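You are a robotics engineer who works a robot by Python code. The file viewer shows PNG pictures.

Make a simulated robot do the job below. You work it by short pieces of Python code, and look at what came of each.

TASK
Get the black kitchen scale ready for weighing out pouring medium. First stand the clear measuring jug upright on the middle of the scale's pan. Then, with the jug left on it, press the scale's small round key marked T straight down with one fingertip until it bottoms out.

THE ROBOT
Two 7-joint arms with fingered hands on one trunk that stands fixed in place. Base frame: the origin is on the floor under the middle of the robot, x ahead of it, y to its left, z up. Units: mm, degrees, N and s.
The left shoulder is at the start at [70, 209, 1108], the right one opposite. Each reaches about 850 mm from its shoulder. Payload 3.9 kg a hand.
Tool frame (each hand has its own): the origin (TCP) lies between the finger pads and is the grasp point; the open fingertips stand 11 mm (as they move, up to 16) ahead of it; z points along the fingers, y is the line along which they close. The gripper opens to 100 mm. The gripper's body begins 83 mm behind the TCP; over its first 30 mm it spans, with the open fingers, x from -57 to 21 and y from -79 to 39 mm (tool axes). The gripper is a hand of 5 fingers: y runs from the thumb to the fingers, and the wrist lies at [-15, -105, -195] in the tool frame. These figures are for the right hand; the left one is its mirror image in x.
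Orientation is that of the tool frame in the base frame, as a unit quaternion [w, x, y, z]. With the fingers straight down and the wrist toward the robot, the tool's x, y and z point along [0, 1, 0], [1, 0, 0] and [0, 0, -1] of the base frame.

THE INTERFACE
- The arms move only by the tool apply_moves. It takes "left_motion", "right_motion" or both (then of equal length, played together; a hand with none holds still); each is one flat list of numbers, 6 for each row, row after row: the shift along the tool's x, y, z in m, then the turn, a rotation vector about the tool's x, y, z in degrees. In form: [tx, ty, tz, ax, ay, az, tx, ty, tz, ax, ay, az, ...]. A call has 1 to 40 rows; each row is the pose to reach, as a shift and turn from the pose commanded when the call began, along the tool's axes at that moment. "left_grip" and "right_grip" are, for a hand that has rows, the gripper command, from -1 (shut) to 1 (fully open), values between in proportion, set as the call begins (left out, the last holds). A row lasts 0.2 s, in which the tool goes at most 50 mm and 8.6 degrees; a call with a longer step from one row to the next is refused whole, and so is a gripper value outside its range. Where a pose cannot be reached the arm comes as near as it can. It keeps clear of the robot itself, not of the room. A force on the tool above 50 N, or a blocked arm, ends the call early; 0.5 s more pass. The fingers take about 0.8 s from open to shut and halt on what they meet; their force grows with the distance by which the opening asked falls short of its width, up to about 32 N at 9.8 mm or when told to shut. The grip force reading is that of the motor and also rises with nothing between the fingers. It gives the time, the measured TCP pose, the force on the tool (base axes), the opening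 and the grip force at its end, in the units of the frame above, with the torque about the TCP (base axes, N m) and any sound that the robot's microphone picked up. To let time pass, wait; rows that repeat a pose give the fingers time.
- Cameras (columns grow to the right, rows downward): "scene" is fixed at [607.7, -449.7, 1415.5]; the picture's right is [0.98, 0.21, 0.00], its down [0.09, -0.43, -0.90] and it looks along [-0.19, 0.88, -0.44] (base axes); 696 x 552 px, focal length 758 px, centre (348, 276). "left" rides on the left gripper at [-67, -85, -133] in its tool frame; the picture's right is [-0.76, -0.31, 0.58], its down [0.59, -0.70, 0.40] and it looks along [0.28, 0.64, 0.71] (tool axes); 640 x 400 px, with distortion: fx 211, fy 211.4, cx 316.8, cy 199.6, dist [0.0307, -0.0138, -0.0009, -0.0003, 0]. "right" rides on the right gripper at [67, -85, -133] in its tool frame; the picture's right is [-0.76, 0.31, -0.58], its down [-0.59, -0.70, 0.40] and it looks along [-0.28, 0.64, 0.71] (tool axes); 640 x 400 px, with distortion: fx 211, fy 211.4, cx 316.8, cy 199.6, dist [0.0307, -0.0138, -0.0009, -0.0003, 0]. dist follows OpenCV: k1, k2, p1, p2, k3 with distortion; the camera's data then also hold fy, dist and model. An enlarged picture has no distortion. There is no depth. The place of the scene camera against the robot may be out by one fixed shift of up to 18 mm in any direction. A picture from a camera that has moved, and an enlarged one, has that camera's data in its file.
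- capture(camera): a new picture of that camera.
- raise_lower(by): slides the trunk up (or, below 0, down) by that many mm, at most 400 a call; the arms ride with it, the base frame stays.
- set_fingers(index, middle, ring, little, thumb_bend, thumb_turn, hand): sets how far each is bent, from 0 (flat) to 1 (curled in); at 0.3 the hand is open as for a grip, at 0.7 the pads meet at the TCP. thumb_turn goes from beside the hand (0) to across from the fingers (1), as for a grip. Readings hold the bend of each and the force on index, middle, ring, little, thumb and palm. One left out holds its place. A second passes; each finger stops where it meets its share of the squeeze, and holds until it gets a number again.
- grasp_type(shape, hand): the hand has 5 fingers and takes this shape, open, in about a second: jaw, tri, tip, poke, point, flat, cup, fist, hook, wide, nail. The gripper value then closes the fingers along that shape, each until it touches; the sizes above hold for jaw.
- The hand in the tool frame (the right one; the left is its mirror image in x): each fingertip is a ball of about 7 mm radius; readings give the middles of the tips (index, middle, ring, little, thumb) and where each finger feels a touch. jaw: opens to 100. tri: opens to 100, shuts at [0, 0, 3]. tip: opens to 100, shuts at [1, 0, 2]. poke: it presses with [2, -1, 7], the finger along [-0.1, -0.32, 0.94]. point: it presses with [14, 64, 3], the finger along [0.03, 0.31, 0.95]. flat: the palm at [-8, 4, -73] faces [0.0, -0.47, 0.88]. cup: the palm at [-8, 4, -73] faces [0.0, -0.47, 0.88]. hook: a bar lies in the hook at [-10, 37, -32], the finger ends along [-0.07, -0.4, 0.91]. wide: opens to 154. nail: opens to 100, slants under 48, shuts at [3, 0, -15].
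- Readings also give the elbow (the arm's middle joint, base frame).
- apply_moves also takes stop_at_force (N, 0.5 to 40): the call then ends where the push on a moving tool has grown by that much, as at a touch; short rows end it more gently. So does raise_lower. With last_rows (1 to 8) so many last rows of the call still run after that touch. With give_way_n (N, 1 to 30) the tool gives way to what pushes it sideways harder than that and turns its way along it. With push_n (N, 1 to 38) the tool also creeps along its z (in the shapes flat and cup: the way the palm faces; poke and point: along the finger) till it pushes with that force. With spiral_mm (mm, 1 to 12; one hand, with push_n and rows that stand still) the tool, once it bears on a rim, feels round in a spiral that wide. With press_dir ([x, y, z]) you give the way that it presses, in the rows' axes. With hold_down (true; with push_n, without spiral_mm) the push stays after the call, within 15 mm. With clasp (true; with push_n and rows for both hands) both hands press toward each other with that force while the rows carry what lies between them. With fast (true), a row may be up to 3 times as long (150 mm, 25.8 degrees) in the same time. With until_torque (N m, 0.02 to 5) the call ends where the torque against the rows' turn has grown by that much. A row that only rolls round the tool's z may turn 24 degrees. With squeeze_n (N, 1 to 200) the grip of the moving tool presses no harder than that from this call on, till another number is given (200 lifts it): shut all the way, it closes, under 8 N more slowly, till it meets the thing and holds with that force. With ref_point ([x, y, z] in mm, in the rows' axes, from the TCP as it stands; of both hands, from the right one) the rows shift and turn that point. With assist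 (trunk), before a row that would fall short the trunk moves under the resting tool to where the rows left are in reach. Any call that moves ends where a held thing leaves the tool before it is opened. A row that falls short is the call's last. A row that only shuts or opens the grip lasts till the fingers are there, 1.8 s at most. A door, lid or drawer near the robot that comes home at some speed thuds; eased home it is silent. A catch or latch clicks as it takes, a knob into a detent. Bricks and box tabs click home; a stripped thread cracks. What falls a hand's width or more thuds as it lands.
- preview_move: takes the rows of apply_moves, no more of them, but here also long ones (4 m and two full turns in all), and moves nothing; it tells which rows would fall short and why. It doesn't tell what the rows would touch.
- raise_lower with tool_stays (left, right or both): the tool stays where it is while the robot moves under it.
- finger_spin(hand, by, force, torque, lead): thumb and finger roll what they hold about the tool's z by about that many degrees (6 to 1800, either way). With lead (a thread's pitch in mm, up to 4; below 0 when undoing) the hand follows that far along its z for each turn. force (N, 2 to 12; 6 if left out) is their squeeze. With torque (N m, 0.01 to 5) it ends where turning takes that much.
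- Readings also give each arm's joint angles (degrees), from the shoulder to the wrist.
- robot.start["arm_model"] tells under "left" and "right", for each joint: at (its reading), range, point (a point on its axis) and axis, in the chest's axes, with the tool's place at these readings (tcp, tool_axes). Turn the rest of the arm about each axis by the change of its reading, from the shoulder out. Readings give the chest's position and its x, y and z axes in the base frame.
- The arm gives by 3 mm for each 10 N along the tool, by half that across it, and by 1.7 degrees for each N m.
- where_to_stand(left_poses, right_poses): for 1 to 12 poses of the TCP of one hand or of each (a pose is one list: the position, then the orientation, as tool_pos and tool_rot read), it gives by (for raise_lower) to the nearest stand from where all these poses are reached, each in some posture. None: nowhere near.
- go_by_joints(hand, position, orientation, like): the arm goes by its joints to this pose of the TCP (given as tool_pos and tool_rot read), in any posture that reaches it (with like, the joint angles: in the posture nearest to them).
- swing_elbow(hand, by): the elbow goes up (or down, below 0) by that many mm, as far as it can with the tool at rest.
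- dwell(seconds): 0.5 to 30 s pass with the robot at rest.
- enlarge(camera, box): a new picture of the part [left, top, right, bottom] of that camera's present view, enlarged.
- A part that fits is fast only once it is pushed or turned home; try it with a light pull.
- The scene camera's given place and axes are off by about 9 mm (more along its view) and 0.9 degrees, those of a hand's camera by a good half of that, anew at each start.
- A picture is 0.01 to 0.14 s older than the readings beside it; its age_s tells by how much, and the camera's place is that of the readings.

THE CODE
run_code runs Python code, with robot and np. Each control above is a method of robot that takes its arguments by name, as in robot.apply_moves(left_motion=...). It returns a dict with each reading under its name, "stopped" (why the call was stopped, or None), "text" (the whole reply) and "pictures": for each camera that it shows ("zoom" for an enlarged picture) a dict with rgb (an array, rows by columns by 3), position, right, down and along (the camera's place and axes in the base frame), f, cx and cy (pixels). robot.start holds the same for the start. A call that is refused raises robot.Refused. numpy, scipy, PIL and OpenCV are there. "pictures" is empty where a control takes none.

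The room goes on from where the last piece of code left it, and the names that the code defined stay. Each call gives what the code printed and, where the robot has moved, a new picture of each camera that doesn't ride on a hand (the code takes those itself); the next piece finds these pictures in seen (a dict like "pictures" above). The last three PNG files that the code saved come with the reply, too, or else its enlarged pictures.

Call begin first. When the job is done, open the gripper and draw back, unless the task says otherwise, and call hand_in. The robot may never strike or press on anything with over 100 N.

Request:
begin()

```text
The code runs in /workdir/runs/start0.
time_s: 0.0
left_tool_pos: [418.1, 429.9, 1143.2]
left_tool_rot: [0.0, 0.56, 0.829, 0.0]
left_ft_force: [-0.3, 0.3, 0.0]
left_wrist_torque: [0.02, 0.03, 0.03]
left_finger_gap: 99.9
left_gripper_force: 0.0
left_shape: jaw
left_bend: [0.3, 0.3, 0.3, 0.3, 0.3, 0.98]
left_finger forces: [0.1, 0.0, 0.0, 0.0, 0.0, 0.0]
left_fingertips: [[-6.3, 55.3, -0.8], [10.6, 57.2, 4.4], [28.1, 58.2, 0.1], [42.9, 54.5, -20.8], [-0.6, -58.6, 3.3]]
left_joint angles: [156.3, 94.1, 67.9, 114.9, -53.2, -130.5, 84.1]
left_elbow: [84.2, 496.5, 1111.0]
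right_tool_pos: [432.0, 0.0, 1227.4]
right_tool_rot: [0.0, 0.559, 0.829, 0.0]
right_ft_force: [-0.2, -0.2, -0.7]
right_wrist_torque: [-0.03, 0.0, 0.0]
right_finger_gap: 99.9
right_gripper_force: 0.0
right_shape: jaw
right_bend: [0.3, 0.3, 0.3, 0.3, 0.3, 0.98]
right_finger forces: [0.0, 0.0, 0.0, 0.0, 0.1, 0.0]
right_fingertips: [[6.0, 55.0, -0.5], [-10.8, 57.3, 4.3], [-28.3, 56.9, 0.6], [-43.1, 53.7, -21.3], [0.1, -58.3, 3.7]]
right_joint angles: [144.2, 34.9, 84.5, 101.5, 82.6, 96.4, -161.3]
right_elbow: [223.1, -349.8, 1315.3]
trunk travel left (down, up): [-750.0, 90.0]
chest position: [0.2, 0.7, 1108.1]
chest axes: [[1.0, 0.0, 0.0], [0.0, 1.0, 0.0], [0.0, 0.0, 1.0]]
at 0 s; pictures: scene
```

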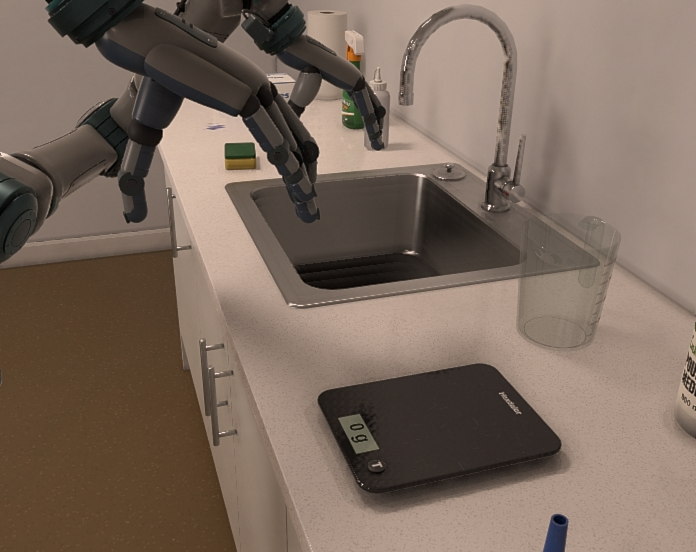

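```python
from PIL import Image
import numpy as np
print(robot.start.keys())
sp=robot.start['pictures']['scene']
for k,v in sp.items():
    if k!='rgb': print(k,v)
print(robot.start['arm_model'])
r=robot.capture(camera='right'); print(r['text']); Image.fromarray(r['pictures']['right']['rgb']).save('right.png')
r0=r
r=robot.enlarge(camera='scene',box=[470,180,670,380]); Image.fromarray(r['pictures']['zoom']['rgb']).save('z1.png')
z1=r
r=robot.enlarge(camera='scene',box=[300,330,580,520]); Image.fromarray(r['pictures']['zoom']['rgb']).save('z2.png')
z2=r
print(r['text'])
```

```text
dict_keys(['stopped', 'text', 'time_s', 'left_tool_pos', 'left_tool_rot', 'left_ft_force', 'left_wrist_torque', 'left_finger_gap', 'left_gripper_force', 'left_shape', 'left_bend', 'left_finger forces', 'left_fingertips', 'left_joint angles', 'left_elbow', 'right_tool_pos', 'right_tool_rot', 'right_ft_force', 'right_wrist_torque', 'right_finger_gap', 'right_gripper_force', 'right_shape', 'right_bend', 'right_finger forces', 'right_fingertips', 'right_joint angles', 'right_elbow', 'trunk travel left (down, up)', 'chest position', 'chest axes', 'pictures', 'arm_model'])
position [ 607.7 -449.7 1415.5]
right [0.9783 0.2071 0.    ]
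down [ 0.0915 -0.4324 -0.897 ]
along [-0.1858  0.8776 -0.442 ]
f 758.3
cx 348.0
cy 276.0
age_s 0.099
{'left': {'at': [156.32, 94.13, 67.88, 114.95, -53.2, -130.5, 84.07], 'range': [[-66.0, 170.0], [-23.0, 147.0], [-147.0, 147.0], [2.0, 144.0], [-164.0, 164.0], [-164.0, 164.0], [-172.0, 172.0]], 'point': [[70.0, 139.5, 0.0], [70.0, 208.7, 0.0], [67.5, 294.9, -5.7], [82.9, 498.1, 1.7], [162.4, 486.9, 79.5], [313.9, 404.4, 230.2], [344.6, 416.8, 186.3]], 'axis': [[0.0, -1.0, 0.0], [-0.9158, 0.0, 0.4017], [0.0289, -0.9974, 0.0659], [0.6975, -0.0271, -0.7161], [-0.6614, 0.3603, -0.6578], [-0.8839, -0.4523, -0.1194], [-0.5586, -0.2251, 0.7984]], 'slides': [False, False, False, False, False, False, False], 'tcp': [417.1, 429.8, 35.3], 'tool_axes': [[-0.3735, 0.9276, 0.0002], [0.9276, 0.3735, 0.0005], [0.0004, 0.0003, -1.0]]}, 'right': {'at': [144.17, 34.92, 84.47, 101.49, 82.58, 96.42, -161.31], 'range': [[-66.0, 170.0], [-23.0, 147.0], [-147.0, 147.0], [2.0, 144.0], [-164.0, 164.0], [-164.0, 164.0], [-172.0, 172.0]], 'point': [[70.0, -139.5, 0.0], [70.0, -208.8, 0.0], [111.5, -258.2, 57.5], [220.5, -349.5, 203.6], [270.1, -262.8, 253.9], [340.6, -53.5, 314.6], [371.3, -41.1, 270.6]], 'axis': [[0.0, -1.0, 0.0], [0.8107, 0.0, -0.5854], [0.48, -0.5724, 0.6648], [-0.7746, 0.079, 0.6274], [0.3079, 0.9138, 0.265], [-0.2337, 0.7903, -0.5664], [0.558, 0.2256, -0.7986]], 'slides': [False, False, False, False, False, False, False], 'tcp': [432.5, -0.1, 119.6], 'tool_axes': [[-0.3747, 0.9272, 0.0001], [0.9272, 0.3747, 0.0], [0.0, 0.0001, -1.0]]}}
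taken
2.49 times; it has an f, cx and cy of its own
at 0 s; pictures: right.png, z1.png, z2.png
```

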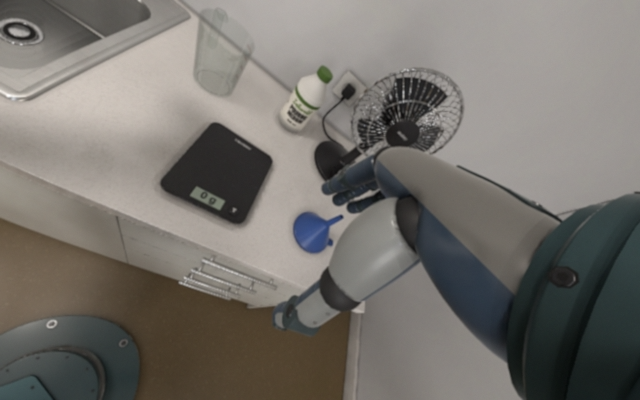

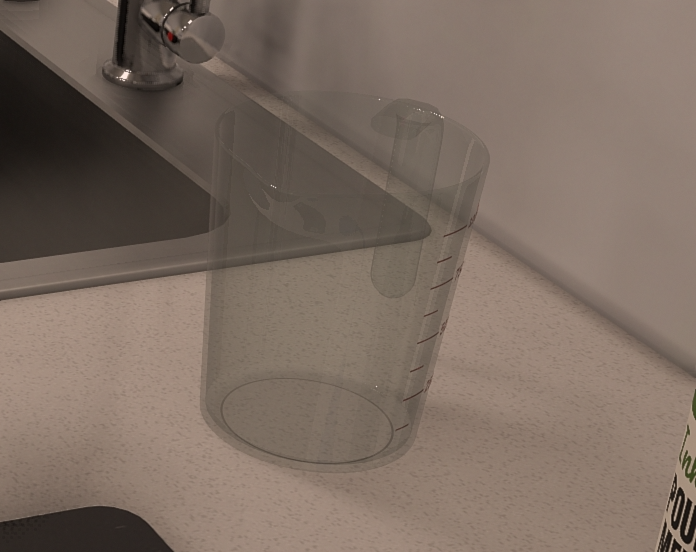

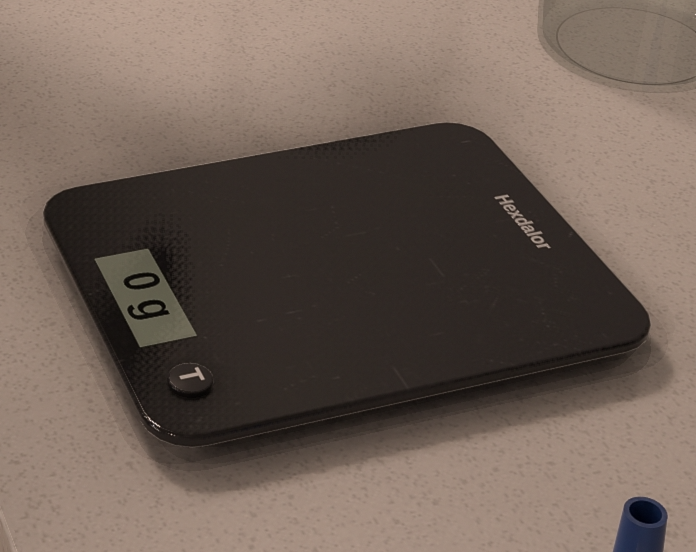

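```python
import cv2
from scipy.spatial.transform import Rotation as Rot
def ray(p,u,v):
    if 'dist' in p and p['dist'] is not None:
        K=np.array([[p['f'],0,p['cx']],[0,p.get('fy',p['f']),p['cy']],[0,0,1.]])
        x,y=cv2.undistortPoints(np.array([[[u,v]]],float),K,np.array(p['dist'],float))[0,0]
    else:
        x=(u-p['cx'])/p['f']; y=(v-p['cy'])/p['f']
    d=x*np.array(p['right'])+y*np.array(p['down'])+np.array(p['along'])
    return np.array(p['position'],float), d/np.linalg.norm(d)
def onz(p,u,v,z):
    o,d=ray(p,u,v); return o+d*(z-o[2])/d[2]
def tri(obs):
    A=np.zeros((3,3));b=np.zeros(3);rs=[]
    for p,u,v in obs:
        o,d=ray(p,u,v); M=np.eye(3)-np.outer(d,d);A+=M;b+=M@o;rs.append((o,M))
    X=np.linalg.solve(A,b)
    return X,[round(float(np.linalg.norm(M@(X-o))),1) for o,M in rs]
def proj(p,X):
    X=np.atleast_2d(np.array(X,float))-np.array(p['position'])
    c=np.stack([X@np.array(p['right']),X@np.array(p['down']),X@np.array(p['along'])],1)
    if 'dist' in p and p['dist'] is not None:
        K=np.array([[p['f'],0,p['cx']],[0,p.get('fy',p['f']),p['cy']],[0,0,1.]])
        return cv2.projectPoints(c,np.zeros(3),np.zeros(3),K,np.array(p['dist'],float))[0][:,0]
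    return np.stack([p['cx']+p['f']*c[:,0]/c[:,2],p['cy']+p['f']*c[:,1]/c[:,2]],1)
def save(p,n): Image.fromarray(p['rgb']).save(n)
def zoom(cam,box,n=None):
    p=robot.enlarge(camera=cam,box=box)['pictures']['zoom']
    if n: save(p,n)
    return p
def cap(cam,n=None):
    p=robot.capture(camera=cam)['pictures'][cam]
    if n: save(p,n)
    return p
z1=z1['pictures']['zoom'];z2=z2['pictures']['zoom'];r0=r0['pictures']['right']
print({k:v for k,v in r0.items() if k!='rgb'})
h1=zoom('right',[150,110,290,235],'h1.png')
h2=zoom('right',[170,0,290,110],'h2.png')
print({k:v for k,v in h1.items() if k!='rgb'},h1['rgb'].shape)
l0=cap('left','left.png')
```

```text
{'position': array([ 330.6,   31.3, 1361.5]), 'right': array([ 0.5686, -0.5867,  0.5766]), 'down': array([-0.43  , -0.8095, -0.3997]), 'along': array([ 0.7013, -0.0206, -0.7126]), 'f': 211.0, 'cx': 316.8, 'cy': 199.6, 'fy': 211.4, 'dist': array([ 0.0307, -0.0138, -0.0009, -0.0003,  0.    ]), 'model': 'radial', 'age_s': 0.07}
{'position': array([ 330.6,   31.3, 1361.5]), 'right': array([ 0.5686, -0.5867,  0.5766]), 'down': array([-0.43  , -0.8095, -0.3997]), 'along': array([ 0.7013, -0.0206, -0.7126]), 'f': 674.7, 'cx': 625.4, 'cy': 284.0, 'age_s': 0.07} (397, 640, 3)
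at 0 s; pictures: h1.png, h2.png, left.png
```

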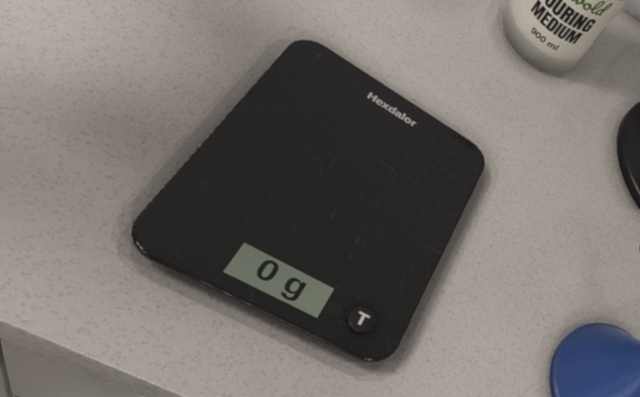

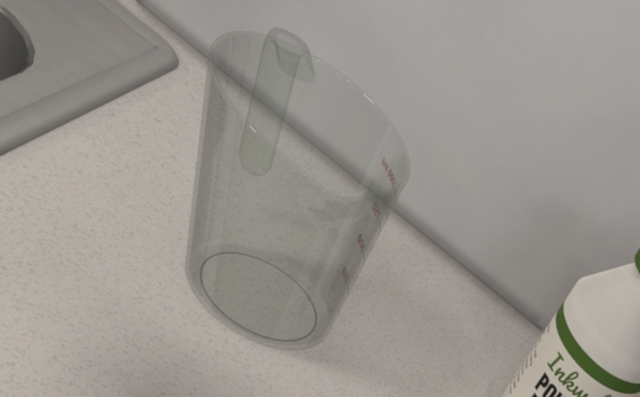

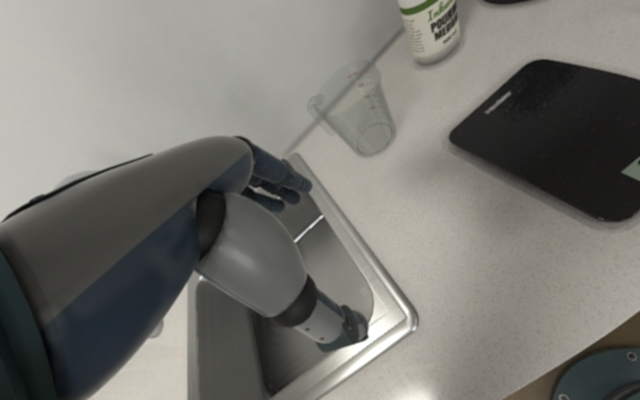

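```python
g1=zoom('left',[290,45,420,170],'g1.png')
g2=zoom('left',[440,40,640,240],'g2.png')
for n,a,b in [('T',(191,377),(362,318)),('lcd tl',(149,249),(244,242)),('lcd tr',(197,336),(334,288)),('lcd br',(140,347),(318,318)),('lcd bl',(94,258),(223,271)),('hex',(523,222),(391,109))]:
    print(n,tri([(z2,*a),(h1,*b)]))
print('jug base',tri([(z1,307,421),(h2,258,297)]))
print('handle end',tri([(z1,393,285),(h2,256,163)]))
print('handle top',tri([(z1,415,110),(h2,287,42)]))
```

```text
T (array([523.01823071, 100.60088199, 948.3338788 ]), [5.2, 5.2])
lcd tl (array([491.99221603, 175.52653601, 947.77369616]), [5.0, 5.0])
lcd tr (array([520.71121163, 126.29984561, 946.77263362]), [5.1, 5.1])
lcd br (array([500.75973061, 113.94256271, 947.69794589]), [5.0, 5.0])
lcd bl (array([471.72433184, 163.71165013, 948.69702527]), [5.2, 5.2])
hex (array([641.59202039, 229.77933015, 945.87500249]), [4.5, 4.5])
jug base (array([694.73347292, 420.59918782, 928.77082257]), [4.3, 4.3])
handle end (array([733.04451098, 496.37050902, 966.75889851]), [5.4, 5.4])
handle top (array([ 728.9787669 ,  490.88350127, 1056.93789541]), [3.0, 3.0])
at 0 s; pictures: g1.png, g2.png
```

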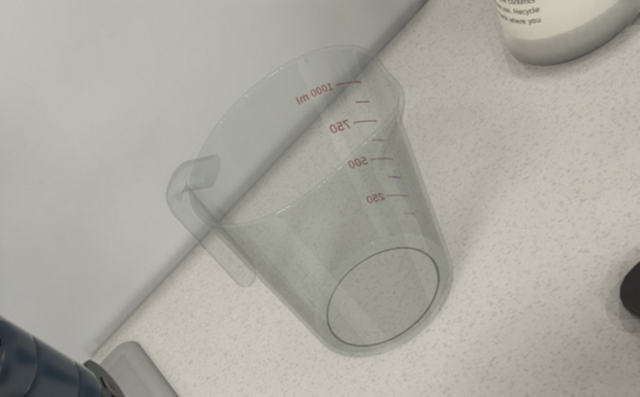

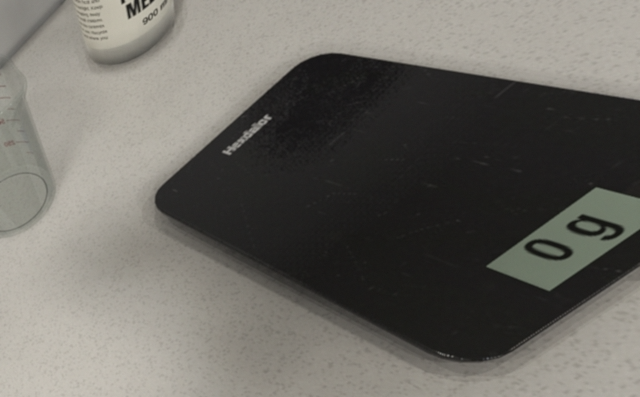

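```python
for n,a,b,c in [('lcd tl',(149,249),(244,242),(487,266)),('lcd tr',(197,336),(334,288),(596,187)),('lcd bl',(94,258),(223,271),(550,291)),('hex',(523,222),(391,109),(247,135))]:
    print(n,tri([(h1,*b),(g2,*c)]),tri([(z2,*a),(g2,*c)]),tri([(z2,*a),(h1,*b),(g2,*c)]))
for n,a,b,c in [('base',(307,421),(258,297),(383,296)),('hend',(393,285),(256,163),(246,277)),('htop',(415,110),(287,42),(181,183))]:
    print(n,tri([(h2,*b),(g1,*c)]),tri([(z1,*a),(g1,*c)]),tri([(z1,*a),(h2,*b),(g1,*c)]))
```

```text
lcd tl (array([496.52695487, 179.32011612, 946.138486  ]), [0.7, 0.7]) (array([492.00362881, 177.45639703, 944.23487519]), [4.6, 4.6]) (array([493.52181438, 177.88391309, 945.66680129]), [6.5, 3.8, 2.8])
lcd tr (array([525.39338679, 129.50037239, 946.05237331]), [0.5, 0.5]) (array([521.01633837, 127.36535452, 943.91482038]), [4.8, 4.8]) (array([522.40243497, 128.02612376, 945.28882329]), [6.6, 3.7, 3.0])
lcd bl (array([476.44722049, 167.8833531 , 945.93460271]), [0.9, 0.9]) (array([471.39431665, 166.1254326 , 944.4842001 ]), [4.7, 4.7]) (array([473.17485577, 166.44009462, 945.94351684]), [6.7, 4.1, 2.8])
hex (array([647.25967825, 233.52126458, 945.58596769]), [0.3, 0.3]) (array([642.87056411, 232.0595111 , 943.90222448]), [5.1, 5.1]) (array([643.77067923, 232.14858094, 945.10566583]), [6.5, 2.8, 3.8])
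base (array([701.26832347, 426.46011934, 928.26236324]), [0.9, 0.9]) (array([696.33325783, 424.18749681, 927.27239686]), [5.4, 5.4]) (array([697.02822199, 423.99818668, 928.34926668]), [6.5, 2.3, 4.3])
hend (array([749.69645399, 515.06605214, 957.04691343]), [0.2, 0.2]) (array([735.36977319, 507.94369156, 961.36088773]), [5.9, 5.9]) (array([737.07560274, 506.27972073, 963.19208085]), [7.8, 4.9, 4.7])
htop (array([ 740.11948475,  503.30812654, 1052.8032885 ]), [0.7, 0.7]) (array([ 730.47258315,  498.55532006, 1054.85577989]), [4.0, 4.0]) (array([ 731.58093776,  497.43930181, 1055.59821906]), [4.8, 2.8, 3.6])
at 0 s; pictures: none, as the robot has not moved
```

```python
from scipy.optimize import least_squares
def circ(c,r,n=200):
    t=np.linspace(0,2*np.pi,n); return np.stack([c[0]+r*np.cos(t),c[1]+r*np.sin(t),c[2]+0*t],1)
def fitc(obs,x0):
    def f(x):
        res=[]
        for p,pts in obs:
            for u,v in pts:
                P=onz(p,u,v,x[2]); res.append(np.hypot(P[0]-x[0],P[1]-x[1])-x[3])
        return res
    s=least_squares(f,x0); return s.x,np.round(s.fun,1)
print('ring',fitc([(h2,[(201,275),(230,253),(316,320),(288,340),(270,262),(245,330)]),(g1,[(327,320),(439,272),(410,247),(355,345),(365,261),(405,328)])],[701,426,928,42]))
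print('rim',fitc([(h2,[(209,55),(240,31),(345,84),(410,165),(385,117),(260,133),(310,175)]),(g1,[(240,100),(290,62),(345,45),(200,150),(240,223),(300,198),(360,157)])],[701,426,1070,60]))
for n,pts in [('edges',[(302,41),(484,160),(378,361),(133,235)])]:
    for u,v in pts: print(onz(h1,u,v,946))
print('T',onz(h1,362,318,949))
def ov(p,items,n):
    im=p['rgb'].copy()
    for X in items:
        q=proj(p,X)
        for u,v in q: cv2.circle(im,(int(round(u)),int(round(v))),1,(255,0,0),-1)
    Image.fromarray(im).save(n)
def enh(p,n,lo=2,hi=98,s=2):
    im=p['rgb'].astype(float); a,b=np.percentile(im,[lo,hi]); im=np.clip((im-a)/(b-a),0,1)*255
    Image.fromarray(im.astype(np.uint8)).resize((int(im.shape[1]*s),int(im.shape[0]*s)),Image.BICUBIC).save(n)
enh(h2,'h2e.png');enh(g1,'g1e.png');enh(z1,'z1e.png',s=1.5)
```

```text
ring (array([706.20935913, 429.02217863, 925.27183926,  39.03758846]), array([ 0.2, -0.8, -1.3, -0.4,  0.7,  2.1,  0.9,  0.5,  1. , -0. , -0.6,
       -2.2]))
rim (array([ 702.14757336,  424.11634316, 1067.89134783,   57.2252534 ]), array([-0.1,  0.5, -8.1, -0.6, -2.4, -2.8,  2.8,  3.5,  2. , -0.9,  6.5,
       -0.8, -3. ,  3.3]))
[617.57021637 302.80317308 946.        ]
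[692.07378986 168.59964966 946.        ]
[520.74224654  75.07120548 946.        ]
[450.07598381 206.76118685 946.        ]
T [527.68998233 103.50020485 949.        ]
at 0 s; pictures: h2e.png, g1e.png, z1e.png
```

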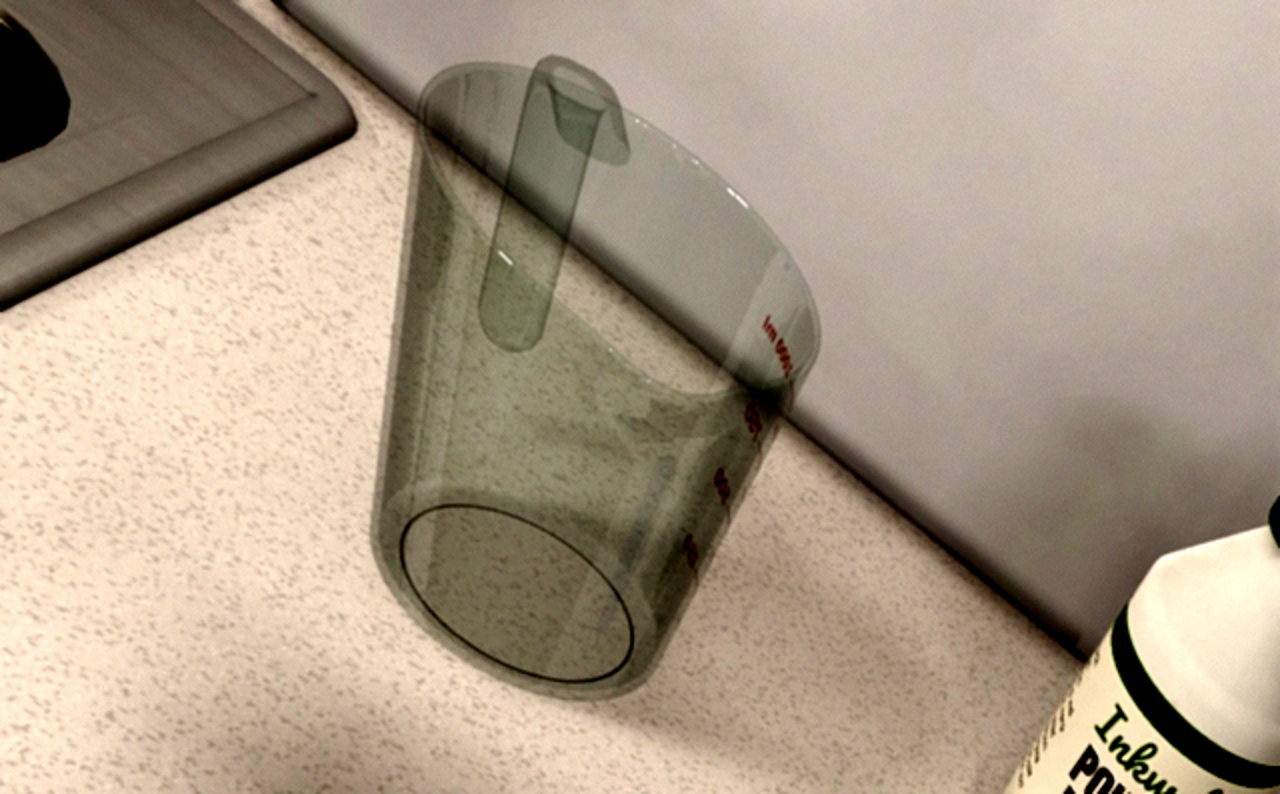

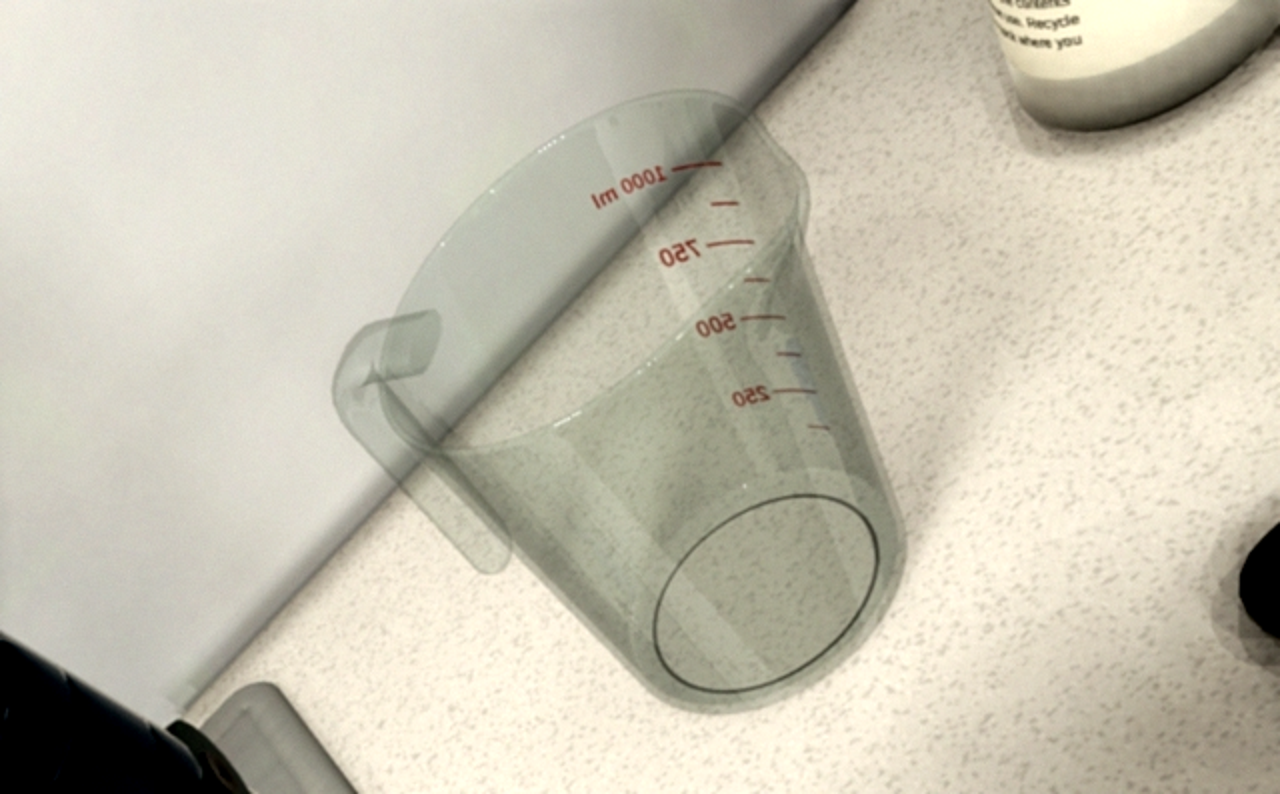

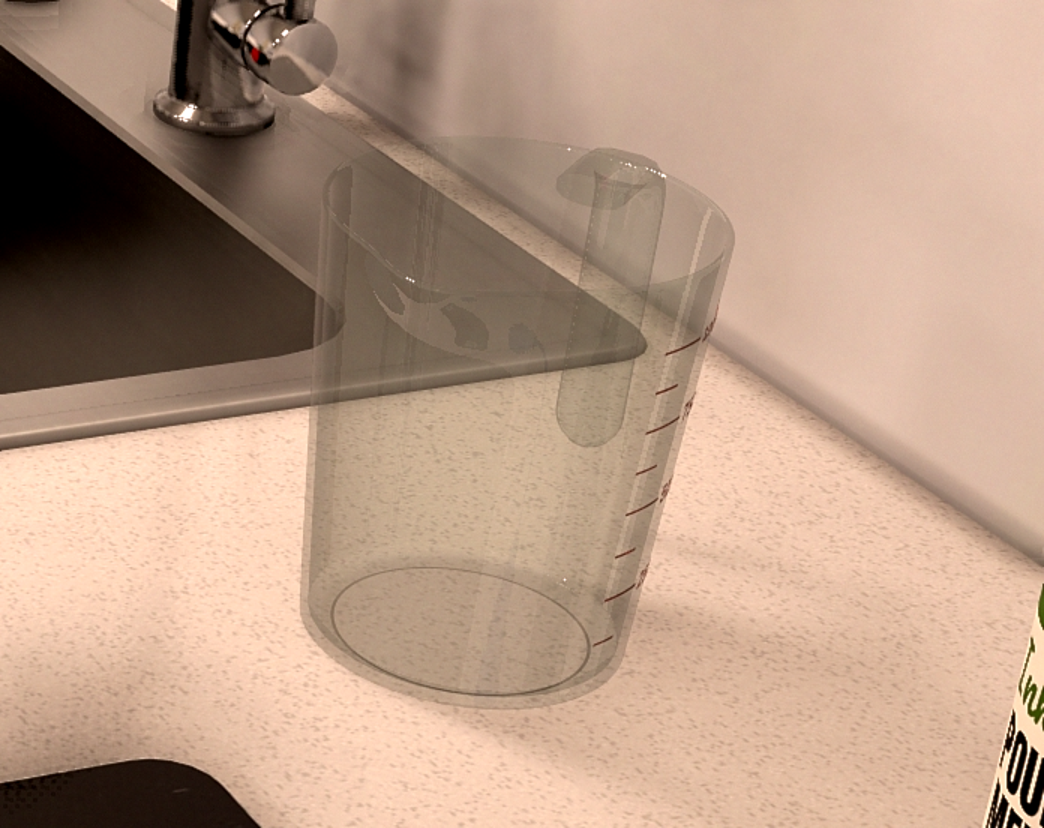

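```python
print('wall',onz(h2,140,0,925),onz(h2,535,325,925),onz(g1,425,0,925),onz(g1,95,352,925))
print('front edge',onz(h1,0,320,925),onz(h1,190,395,925))
print('tap base',onz(sp,497,207,928))
tb=onz(sp,497,207,928)
print('bottle',onz(h1,548,45,925), onz(g1,570,30,925))
print('funnel',onz(r0,312,232,925))
print('rim',fitc([(h2,[(209,55),(240,31),(345,84),(410,165),(368,98),(252,129),(305,175),(350,197),(220,85)]),(g1,[(221,122),(246,95),(275,72),(345,45),(200,150),(225,226),(283,210),(322,184),(205,215)])],[701,426,1070,60]))
print('ring',fitc([(h2,[(200.5,275),(227,252.5),(316.5,320),(290,340.5)]),(g1,[(327,320),(439.5,278),(403,247.5),(365,346)])],[701,426,928,42]))
ov(h2,[circ([702,425,1069],58),circ([702,425,925],48)],'a.png');ov(g1,[circ([702,425,1069],58),circ([702,425,925],48)],'b.png')
def Rdown(yaw):
    a=np.radians(yaw); y=np.array([np.cos(a),np.sin(a),0]); z=np.array([0,0,-1.]); return np.stack([np.cross(y,z),y,z],1)
def quat(R):
    q=Rot.from_matrix(R).as_quat(); return [q[3],q[0],q[1],q[2]]
def mat(q): return Rot.from_quat([q[1],q[2],q[3],q[0]]).as_matrix()
print(robot.where_to_stand(left_poses=[[702,425,1040]+quat(Rdown(-25)),[702,425,1150]+quat(Rdown(-25)),[577,192,1060]+quat(Rdown(-25))])['text'])
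```

```text
wall [785.09831212 710.29987339 925.        ] [964.73353216 380.71282292 925.        ] [995.87193431 350.391799   925.        ] [792.15364357 699.42783657 925.        ]
front edge [382.66903984 196.49807958 925.        ] [430.62411521 116.60588426 925.        ]
tap base [605.13305568 845.73790316 928.        ]
bottle [870.70418961 259.74065792 925.        ] [861.23624521 273.2942738  925.        ]
funnel [675.88176701 -41.52365185 925.        ]
rim (array([ 707.96471185,  426.75864929, 1063.98059527,   58.8152023 ]), array([ 1.3,  2.4, -8.2, -3.6, -2.8, -1.2,  3.1,  4.3, -1.4,  2.9,  2.5,
        1.8, -0.3,  5.6, -0.1, -2.4, -2.9, -1. ]))
ring (array([705.76310081, 429.03826463, 925.38577845,  39.20757852]), array([-0. , -0.6, -0.7, -0. ,  0.7,  0.3,  0.5, -0.1]))
by: None
at 0 s; pictures: scene, a.png, b.png
```

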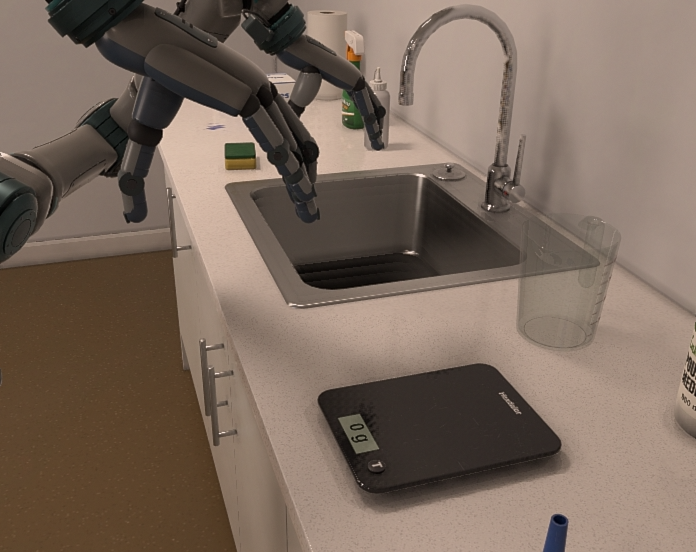

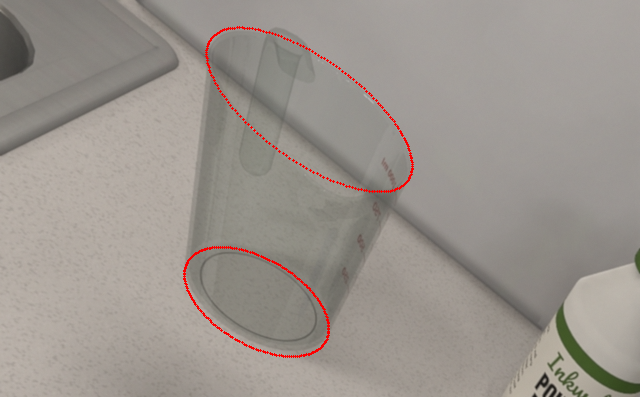

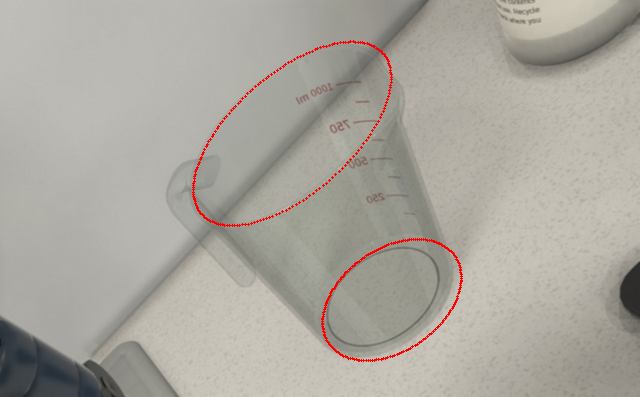

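```python
for yaw in [-55,-40,-25,-10,5,20,35]:
    out=[]
    for P in [[705,428,1040],[705,428,1100],[705,428,1150],[577,192,1060],[577,192,1150]]:
        r=robot.where_to_stand(left_poses=[P+quat(Rdown(yaw))]); out.append(r['text'].replace('\n',' '))
    print(yaw,out)
```

```text
-55 ['by: None', 'by: None', 'by: None', 'by: 0.0', 'by: 0.0']
-40 ['by: None', 'by: None', 'by: None', 'by: 0.0', 'by: 0.0']
-25 ['by: None', 'by: None', 'by: None', 'by: 0.0', 'by: 0.0']
-10 ['by: None', 'by: None', 'by: None', 'by: 0.0', 'by: 0.0']
5 ['by: 0.0', 'by: None', 'by: None', 'by: 0.0', 'by: 0.0']
20 ['by: 0.0', 'by: None', 'by: None', 'by: 0.0', 'by: 0.0']
35 ['by: 0.0', 'by: None', 'by: None', 'by: 0.0', 'by: 0.0']
at 0 s; pictures: scene
```

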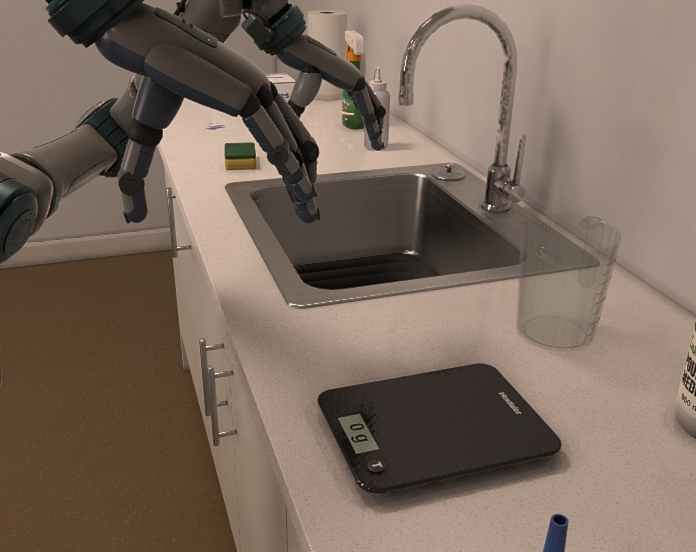

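```python
state=dict(robot.start)
def upd(r):
    for k,v in r.items():
        if k not in('pictures',): state[k]=v
    return r
def pose(h): return np.array(state[h+'_tool_pos'],float), mat(state[h+'_tool_rot'])
def rows_to(h,way,step=30,astep=6,hold=0):
    P0,R0=pose(h); Pa,Ra=P0,R0; rows=[]
    for P,R in way:
        P=np.array(P,float); R=Ra if R is None else R
        rv=Rot.from_matrix(Ra.T@R).as_rotvec()
        n=int(max(1,np.ceil(np.linalg.norm(P-Pa)/step),np.ceil(np.degrees(np.linalg.norm(rv))/astep)))
        for i in range(1,n+1):
            Pi=Pa+(P-Pa)*i/n; Ri=Ra@Rot.from_rotvec(rv*i/n).as_matrix()
            rows.append(list(R0.T@(Pi-P0)/1000)+list(np.degrees(Rot.from_matrix(R0.T@Ri).as_rotvec())))
        Pa,Ra=P,R
    rows+= [rows[-1]]*hold
    return [float(x) for r in rows for x in r]
def show(h,r=None):
    s=state
    print('t',s['time_s'],'stopped',s['stopped'])
    for k in ['tool_pos','tool_rot','ft_force','wrist_torque','finger_gap','gripper_force','finger forces','fingertips','joint angles','elbow']:
        print(' ',k,np.round(s[h+'_'+k],3).tolist())
def move(h,way,step=30,astep=6,hold=0,grip=None,quiet=False,**kw):
    a={h+'_motion':rows_to(h,way,step,astep,hold)}
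    if grip is not None: a[h+'_grip']=grip
    r=upd(robot.apply_moves(**a,**kw))
    if not quiet: show(h)
    return r
def prev(h,way,step=30,astep=6):
    r=robot.preview_move(**{h+'_motion':rows_to(h,way,step,astep)}); print(r['text']); return r
def Rside(phi,th):
    a=np.radians(phi);t=np.radians(th)
    z=np.array([np.cos(a)*np.cos(t),np.sin(a)*np.cos(t),-np.sin(t)]); y=np.array([-np.sin(a),np.cos(a),0]); return np.stack([np.cross(y,z),y,z],1)
r=upd(robot.grasp_type(shape='wide',hand='left')); print(r['text'])
prev('left',[([560,390,1130],Rside(12,15)),([580,400,1045],None),([705,428,1012],None)],step=40,astep=8)
print(robot.where_to_stand(left_poses=[[705,428,1012]+quat(Rside(12,15)),[577,192,1035]+quat(Rside(-30,15))])['text'])
```

```text
time_s: 0.9
left_tool_pos: [418.1, 429.9, 1143.2]
left_tool_rot: [0.0, 0.56, 0.829, 0.0]
left_ft_force: [-0.7, -0.1, 0.4]
left_wrist_torque: [-0.01, 0.0, 0.01]
left_finger_gap: 152.1
left_gripper_force: 0.1
left_shape: wide
left_bend: [0.12, 0.15, 0.12, 0.01, 0.0, 1.0]
left_finger forces: [0.0, 0.1, 0.0, 0.0, 0.0, 0.0]
left_fingertips: [[-6.8, 80.5, -19.3], [10.2, 81.8, -13.9], [27.2, 81.5, -16.6], [46.2, 73.0, -37.7], [0.8, -85.3, -12.6]]
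left_joint angles: [156.3, 94.1, 67.9, 114.9, -53.2, -130.5, 84.1]
left_elbow: [84.2, 496.5, 1111.0]
right_tool_pos: [431.9, 0.0, 1227.4]
right_tool_rot: [0.0, 0.559, 0.829, 0.0]
right_ft_force: [-0.2, -0.2, -0.2]
right_wrist_torque: [0.02, 0.0, -0.04]
right_finger_gap: 99.9
right_gripper_force: 0.1
right_shape: jaw
right_bend: [0.3, 0.3, 0.3, 0.3, 0.3, 0.98]
right_finger forces: [0.0, 0.0, 0.0, 0.0, 0.1, 0.0]
right_fingertips: [[6.0, 55.0, -0.5], [-10.8, 57.3, 4.3], [-28.3, 56.9, 0.6], [-43.1, 53.7, -21.3], [0.1, -58.3, 3.7]]
right_joint angles: [144.2, 34.9, 84.5, 101.5, 82.6, 96.4, -161.3]
right_elbow: [223.1, -349.8, 1315.3]
trunk travel left (down, up): [-750.0, 90.0]
chest position: [0.2, 0.7, 1108.1]
chest axes: [[1.0, 0.0, 0.0], [0.0, 1.0, 0.0], [0.0, 0.0, 1.0]]
left hand would fall short: row 12, 13, 14, 15, 16, 17, 18, 19, 20, 21 (row 12: joint 7 at its end (1 is at the shoulder); short by 10.0 mm and 7.0 degrees; another posture of the arm reaches the last pose; with assist the robot looks for a place from which the rows are in reach)
left fingertips at the last pose, as now bent (base frame): [[671.0, 504.0, 1023.0], [670.0, 505.0, 1006.0], [665.0, 503.0, 990.0], [641.0, 489.0, 978.0], [710.0, 342.0, 1016.0]]
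by: 0.0
at 1 s; pictures: scene
```

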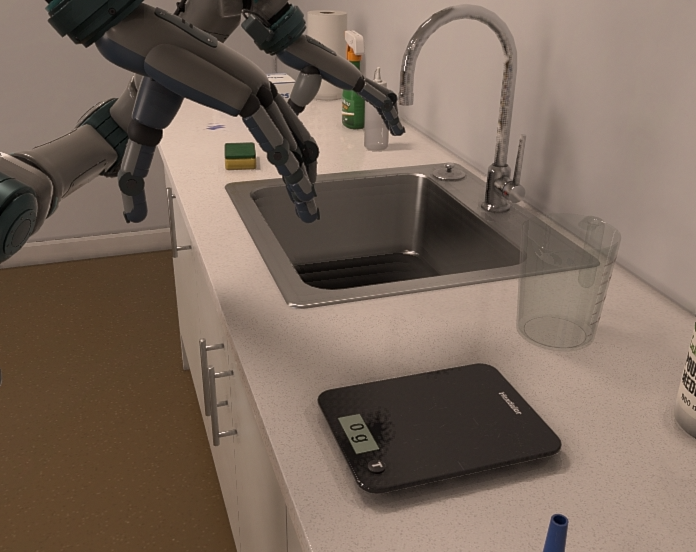

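```python
AM=robot.start['arm_model']
def fk(h,q,chest=None):
    m=AM[h]; chest=np.array(state['chest position']) if chest is None else np.array(chest)
    R=np.eye(3);t=np.zeros(3);pts=[]
    for i in range(7):
        p=np.array(m['point'][i]);a=np.array(m['axis'][i]);a=a/np.linalg.norm(a)
        pts.append(R@p+t+chest)
        Ri=Rot.from_rotvec(a*np.radians(q[i]-m['at'][i])).as_matrix()
        t=R@(p-Ri@p)+t;R=R@Ri
    return R@np.array(m['tcp'])+t+chest, R@np.array(m['tool_axes']).T, np.array(pts)
def ik(h,P,R,q0,chest=None,w=0.02):
    rg=np.array(AM[h]['range']);q0=np.clip(q0,rg[:,0]+1,rg[:,1]-1)
    def f(q):
        p,r,_=fk(h,q,chest); return np.r_[p-P,5*np.degrees(Rot.from_matrix(r.T@R).as_rotvec()),w*(q-q0)]
    s=least_squares(f,q0,bounds=(rg[:,0],rg[:,1])); return s.x,np.linalg.norm(s.fun[:6])
rng=np.random.default_rng(0)
rg=np.array(AM['left']['range'])
for name,P,R in [('grasp',[705,428,1012],Rside(12,15)),('place',[577,192,1035],Rside(-20,15))]:
    print(name)
    sol=[]
    for i in range(40):
        q,e=ik('left',np.array(P),R,rng.uniform(rg[:,0],rg[:,1]),chest=[0,0,1190])
        if e<1:
            pts=fk('left',q,[0,0,1190])[2]; sol.append((np.round(q),np.round(pts[3]),np.round(np.min(np.minimum(q-rg[:,0],rg[:,1]-q)))))
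    for s in sorted(sol,key=lambda s:(s[0][5]>0,s[1][2])): print(*s)
```

```text
grasp
[  37.  -23. -142.   87.  118.  -35.  121.] [254. 113. 988.] 0.0
[  62.   55.  105.   87. -156.  -95. -154.] [ 239.  430. 1109.] 8.0
[  74.   56.   90.   87. -150.  -95. -148.] [ 247.  432. 1137.] 14.0
[  94.   53.   62.   87. -140.  -93. -138.] [ 264.  423. 1189.] 24.0
[109. -23. -38.  87. -99. -33. -97.] [ 335.  113. 1256.] 0.0
[ 120.   23.    9.   87. -118.  -75. -115.] [ 315.  317. 1300.] 46.0
[ 121.   10.   -3.   87. -112.  -65. -109.] [ 328.  259. 1311.] 33.0
[ 35.  42. 147.  87. -50.  88. -47.] [ 218.  389. 1018.] 0.0
[ 35.  43. 145.  87. -49.  89. -46.] [ 219.  392. 1023.] 2.0
[ 47.  51. 127.  87. -41.  93. -39.] [ 228.  417. 1066.] 20.0
[ 49.  52. 123.  87. -40.  93. -37.] [ 230.  420. 1074.] 24.0
[ 69.  56.  96.  87. -30.  95. -27.] [ 244.  431. 1126.] 51.0
[ 77.  56.  84.  87. -26.  95. -23.] [ 250.  431. 1146.] 57.0
[ 82.  56.  78.  87. -23.  94. -20.] [ 254.  430. 1159.] 57.0
[ 83.  55.  76.  87. -22.  94. -20.] [ 255.  430. 1162.] 57.0
[ 95.  53.  60.  87. -16.  93. -13.] [ 265.  423. 1192.] 57.0
[112.  41.  32.  87.   1.  87.   3.] [ 290.  387. 1253.] 57.0
[109. -23. -38.  87.  64.  33.  66.] [ 335.  113. 1256.] 0.0
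[109. -23. -38.  87.  64.  33.  66.] [ 335.  113. 1256.] 0.0
[115.  38.  27.  87.   5.  85.   7.] [ 295.  376. 1264.] 55.0
[115. -13. -26.  87.  54.  44.  57.] [ 338.  154. 1286.] 10.0
[119.  29.  16.  87.  14.  79.  17.] [ 308.  341. 1289.] 51.0
[117. -11. -23.  87.  52.  47.  54.] [ 338.  167. 1293.] 12.0
place
[  67.   64.   91.  131. -158. -101. -150.] [ 209.  456. 1131.] 6.0
[ 143.  -23.    3.  131. -127.  -72.  -70.] [ 252.   95. 1385.] 0.0
[ 141.    0.    9.  131. -128.  -85.  -85.] [ 275.  204. 1395.] 13.0
[ 52.  63. 106. 131. -43. 100. -38.] [ 197.  454. 1102.] 13.0
[ 71.  64.  87. 131. -40. 102. -32.] [ 213.  456. 1139.] 13.0
[ 72.  64.  86. 131. -40. 102. -31.] [ 213.  455. 1141.] 13.0
[ 80.  64.  77. 131. -39. 102. -28.] [ 220.  454. 1158.] 13.0
[112.  54.  44. 131. -30. 103. -13.] [ 250.  431. 1239.] 13.0
[ -66.  127. -138.  131.  -29.  103.  -11.] [ 252.  427. 1247.] 0.0
[115.  52.  41. 131. -28. 103. -10.] [ 253.  425. 1250.] 13.0
[131.  33.  23. 131. -16.  99.  12.] [ 275.  355. 1333.] 13.0
[132.  32.  22. 131. -15.  98.  13.] [ 276.  351. 1336.] 13.0
[136.  22.  17. 131.  -9.  95.  23.] [ 280.  307. 1364.] 13.0
[137.  18.  16. 131.  -7.  93.  27.] [ 280.  292. 1371.] 13.0
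[143. -23.   3. 131.  13.  72.  70.] [ 252.   95. 1385.] 0.0
[141.  -1.   9. 131.   4.  84.  47.] [ 274.  199. 1395.] 13.0
[142.  -6.   8. 131.   6.  81.  52.] [ 270.  174. 1396.] 13.0
[142.  -6.   8. 131.   6.  81.  52.] [ 270.  175. 1396.] 13.0
at 1 s; pictures: none, as the robot has not moved
```

```python
ch=[0,0,1188]
q0=np.array(state['left_joint angles'])
Pg=np.array([500,370,1230]);Rg=Rside(12,15)
q1,e=ik('left',Pg,Rg,np.array([95,56,70,110,-23,94,-20]),chest=ch);print(np.round(q1),e)
for s in np.linspace(0,1,11):
    p,R,pts=fk('left',q0+(q1-q0)*s,ch)
    print(round(s,1),np.round(p),'wrist',np.round(pts[5]),'elbow',np.round(pts[3]),'fing',np.round(p+R@[20,90,-15]),'thumb',np.round(p+R@[0,-90,-10]))
# tap spout estimate: in vertical plane through base, direction -150deg
o,d=ray(sp,406,103); n=np.array([np.cos(np.radians(120)),np.sin(np.radians(120)),0]); print('spout',o+d*((tb-o)@n)/(d@n))
o,d=ray(sp,465,8); print('top',o+d*((tb-o)@n)/(d@n))
```

```text
[117.  83.  79. 140. -29. 139. -67.] 0.017887711674758517
0.0 [ 417.  430. 1223.] wrist [ 314.  405. 1418.] elbow [  83.  498. 1190.] fing [ 493.  482. 1238.] thumb [ 334.  396. 1233.]
0.1 [ 445.  329. 1230.] wrist [ 323.  385. 1407.] elbow [  85.  498. 1194.] fing [ 532.  359. 1245.] thumb [ 354.  325. 1233.]
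0.2 [ 459.  240. 1263.] wrist [ 330.  365. 1394.] elbow [  88.  498. 1199.] fing [ 547.  252. 1290.] thumb [ 371.  257. 1248.]
0.3 [ 465.  176. 1316.] wrist [ 337.  346. 1380.] elbow [  92.  497. 1202.] fing [ 546.  184. 1360.] thumb [ 387.  200. 1276.]
0.4 [ 469.  146. 1377.] wrist [ 342.  327. 1365.] elbow [  96.  497. 1206.] fing [ 539.  165. 1435.] thumb [ 403.  159. 1316.]
0.5 [ 478.  151. 1431.] wrist [ 345.  309. 1349.] elbow [ 101.  496. 1208.] fing [ 534.  192. 1493.] thumb [ 424.  141. 1359.]
0.6 [ 493.  188. 1463.] wrist [ 346.  291. 1333.] elbow [ 106.  495. 1210.] fing [ 535.  253. 1516.] thumb [ 451.  150. 1392.]
0.7 [ 513.  245. 1459.] wrist [ 346.  274. 1316.] elbow [ 111.  494. 1212.] fing [ 536.  329. 1493.] thumb [ 482.  181. 1403.]
0.8 [ 527.  305. 1415.] wrist [ 344.  258. 1299.] elbow [ 117.  493. 1213.] fing [ 530.  397. 1426.] thumb [ 509.  224. 1378.]
0.9 [ 526.  351. 1334.] wrist [ 340.  242. 1282.] elbow [ 123.  492. 1213.] fing [ 508.  443. 1327.] thumb [ 521.  262. 1318.]
1.0 [ 500.  370. 1230.] wrist [ 334.  227. 1266.] elbow [ 129.  491. 1212.] fing [ 462.  454. 1215.] thumb [ 509.  280. 1233.]
spout [ 447.622948    754.7994001  1127.32421242]
top [ 528.56135561  801.52921152 1268.30220592]
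at 1 s; pictures: none, as the robot has not moved
```

```python
r=upd(robot.raise_lower(by=70)); print(r['stopped'],state['chest position'],state['trunk travel left (down, up)'])
P,R=pose('right')
move('right',[([420,-130,1290],None)])
Pg=np.array([560,390,1200]);Rg=Rside(12,15)
q1,e=ik('left',Pg,Rg,np.array([95,56,70,110,-23,94,-20]));print(np.round(q1),e)
try:
    r=upd(robot.go_by_joints(hand='left',position=list(map(float,Pg)),orientation=list(map(float,quat(Rg))),like=list(map(float,q1))))
    show('left')
except robot.Refused as ex: print('refused',ex)
l1=cap('left','left.png');r1=cap('right','right.png')
```

```text
None [1.3, 0.3, 1178.1] [-820.0, 20.0]
t 4.0 stopped None
  tool_pos [422.2, -110.9, 1292.2]
  tool_rot [0.0, 0.559, 0.829, 0.0]
  ft_force [-0.3, 0.1, 0.9]
  wrist_torque [0.02, 0.02, -0.04]
  finger_gap 99.9
  gripper_force 0.0
  finger forces [0.0, 0.0, 0.0, 0.0, 0.0, 0.0]
  fingertips [[6.0, 55.0, -0.5], [-10.8, 57.3, 4.3], [-28.3, 56.9, 0.6], [-43.1, 53.7, -21.3], [0.1, -58.3, 3.7]]
  joint angles [156.6, 53.1, 71.1, 110.8, 88.7, 95.2, -172.8]
  elbow [156.4, -421.5, 1352.6]
[114.  78.  76. 128. -23. 125. -55.] 0.009576462808808714
t 9.8 stopped None
  tool_pos [558.7, 389.5, 1199.5]
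  tool_rot [0.605, -0.081, 0.79, 0.062]
  ft_force [0.6, 0.6, 0.0]
  wrist_torque [0.0, 0.0, 0.03]
  finger_gap 153.9
  gripper_force 0.1
  finger forces [0.0, 0.0, 0.0, 0.1, 0.0, 0.0]
  fingertips [[-5.9, 81.4, -20.0], [10.4, 84.0, -16.1], [27.9, 83.9, -20.2], [46.7, 76.1, -42.8], [0.1, -84.3, -15.0]]
  joint angles [116.7, 77.8, 71.9, 128.0, -22.4, 124.0, -53.4]
  elbow [153.9, 486.4, 1214.8]
at 10 s; pictures: scene, left.png, right.png
```

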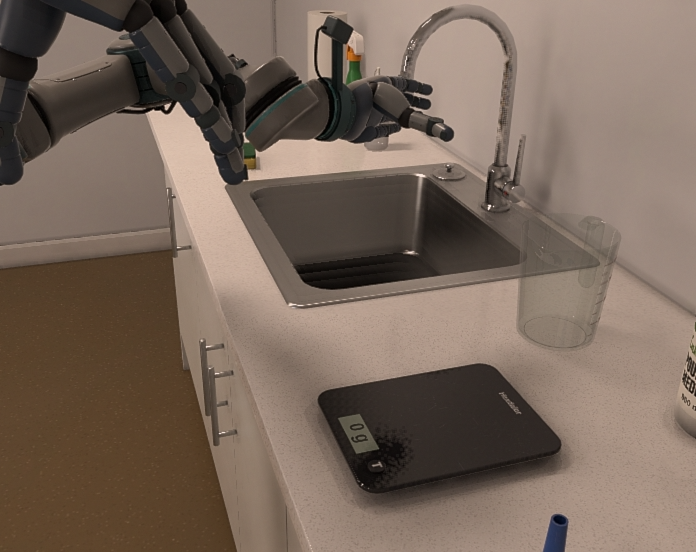

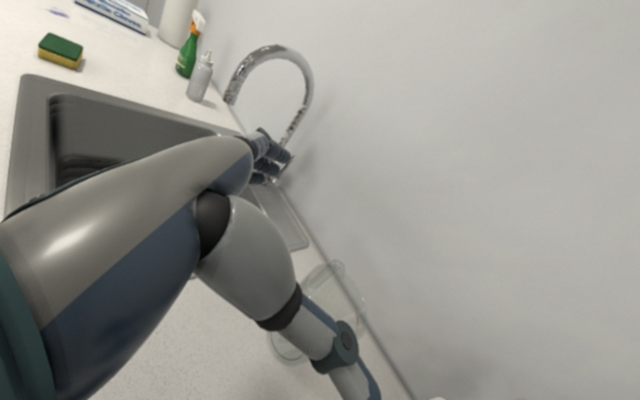

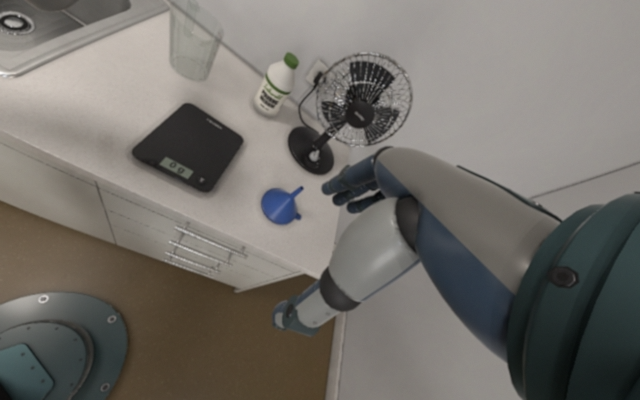

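```python
P,R=pose('left')
move('left',[(P,None)],hold=4,grip=0.4)
s1=zoom('scene',[300,10,480,190],'s1.png')
move('left',[(P,None)],hold=4,grip=1.0,quiet=True)
J=np.array([705,428,1012.]);Rg=Rside(12,12)
prev('left',[(J-Rg[:,2]*130+[0,0,10],Rg),(J,None),(J+[0,0,70],None),([577,192,1090],Rside(-25,12)),([577,192,1033],None)],step=40,astep=8)
move('left',[(J-Rg[:,2]*130+[0,0,10],Rg)],step=20)
l2=cap('left','left.png')
```

```text
t 11.7 stopped None
  tool_pos [558.7, 389.5, 1199.5]
  tool_rot [0.605, -0.081, 0.79, 0.062]
  ft_force [-0.1, -0.4, -0.3]
  wrist_torque [0.02, -0.02, -0.01]
  finger_gap 105.6
  gripper_force 0.0
  finger forces [0.1, 0.0, 0.0, 0.0, 0.0, 0.0]
  fingertips [[-6.2, 59.6, -1.9], [11.0, 60.8, 1.6], [28.8, 60.9, -2.2], [43.0, 57.6, -22.9], [0.5, -62.8, 1.2]]
  joint angles [116.7, 77.8, 71.9, 128.0, -22.4, 124.0, -53.4]
  elbow [153.9, 486.4, 1214.8]
every row is in reach
left fingertips at the last pose, as now bent (base frame): [[597.0, 275.0, 1044.0], [598.0, 276.0, 1026.0], [592.0, 280.0, 1010.0], [564.0, 283.0, 996.0], [532.0, 121.0, 1036.0]]
t 15.6 stopped None
  tool_pos [580.6, 403.9, 1050.2]
  tool_rot [0.626, -0.082, 0.772, 0.066]
  ft_force [0.9, 0.7, 0.7]
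  wrist_torque [0.02, -0.01, -0.01]
  finger_gap 153.1
  gripper_force 0.1
  finger forces [0.0, 0.0, 0.1, 0.1, 0.1, 0.0]
  fingertips [[-6.1, 82.3, -20.3], [10.3, 84.4, -16.1], [28.6, 83.4, -20.3], [46.6, 75.7, -42.8], [0.0, -85.6, -14.0]]
  joint angles [104.4, 72.9, 57.1, 121.2, -33.6, 115.8, -26.4]
  elbow [178.4, 477.2, 1183.9]
at 16 s; pictures: scene, s1.png, left.png
```

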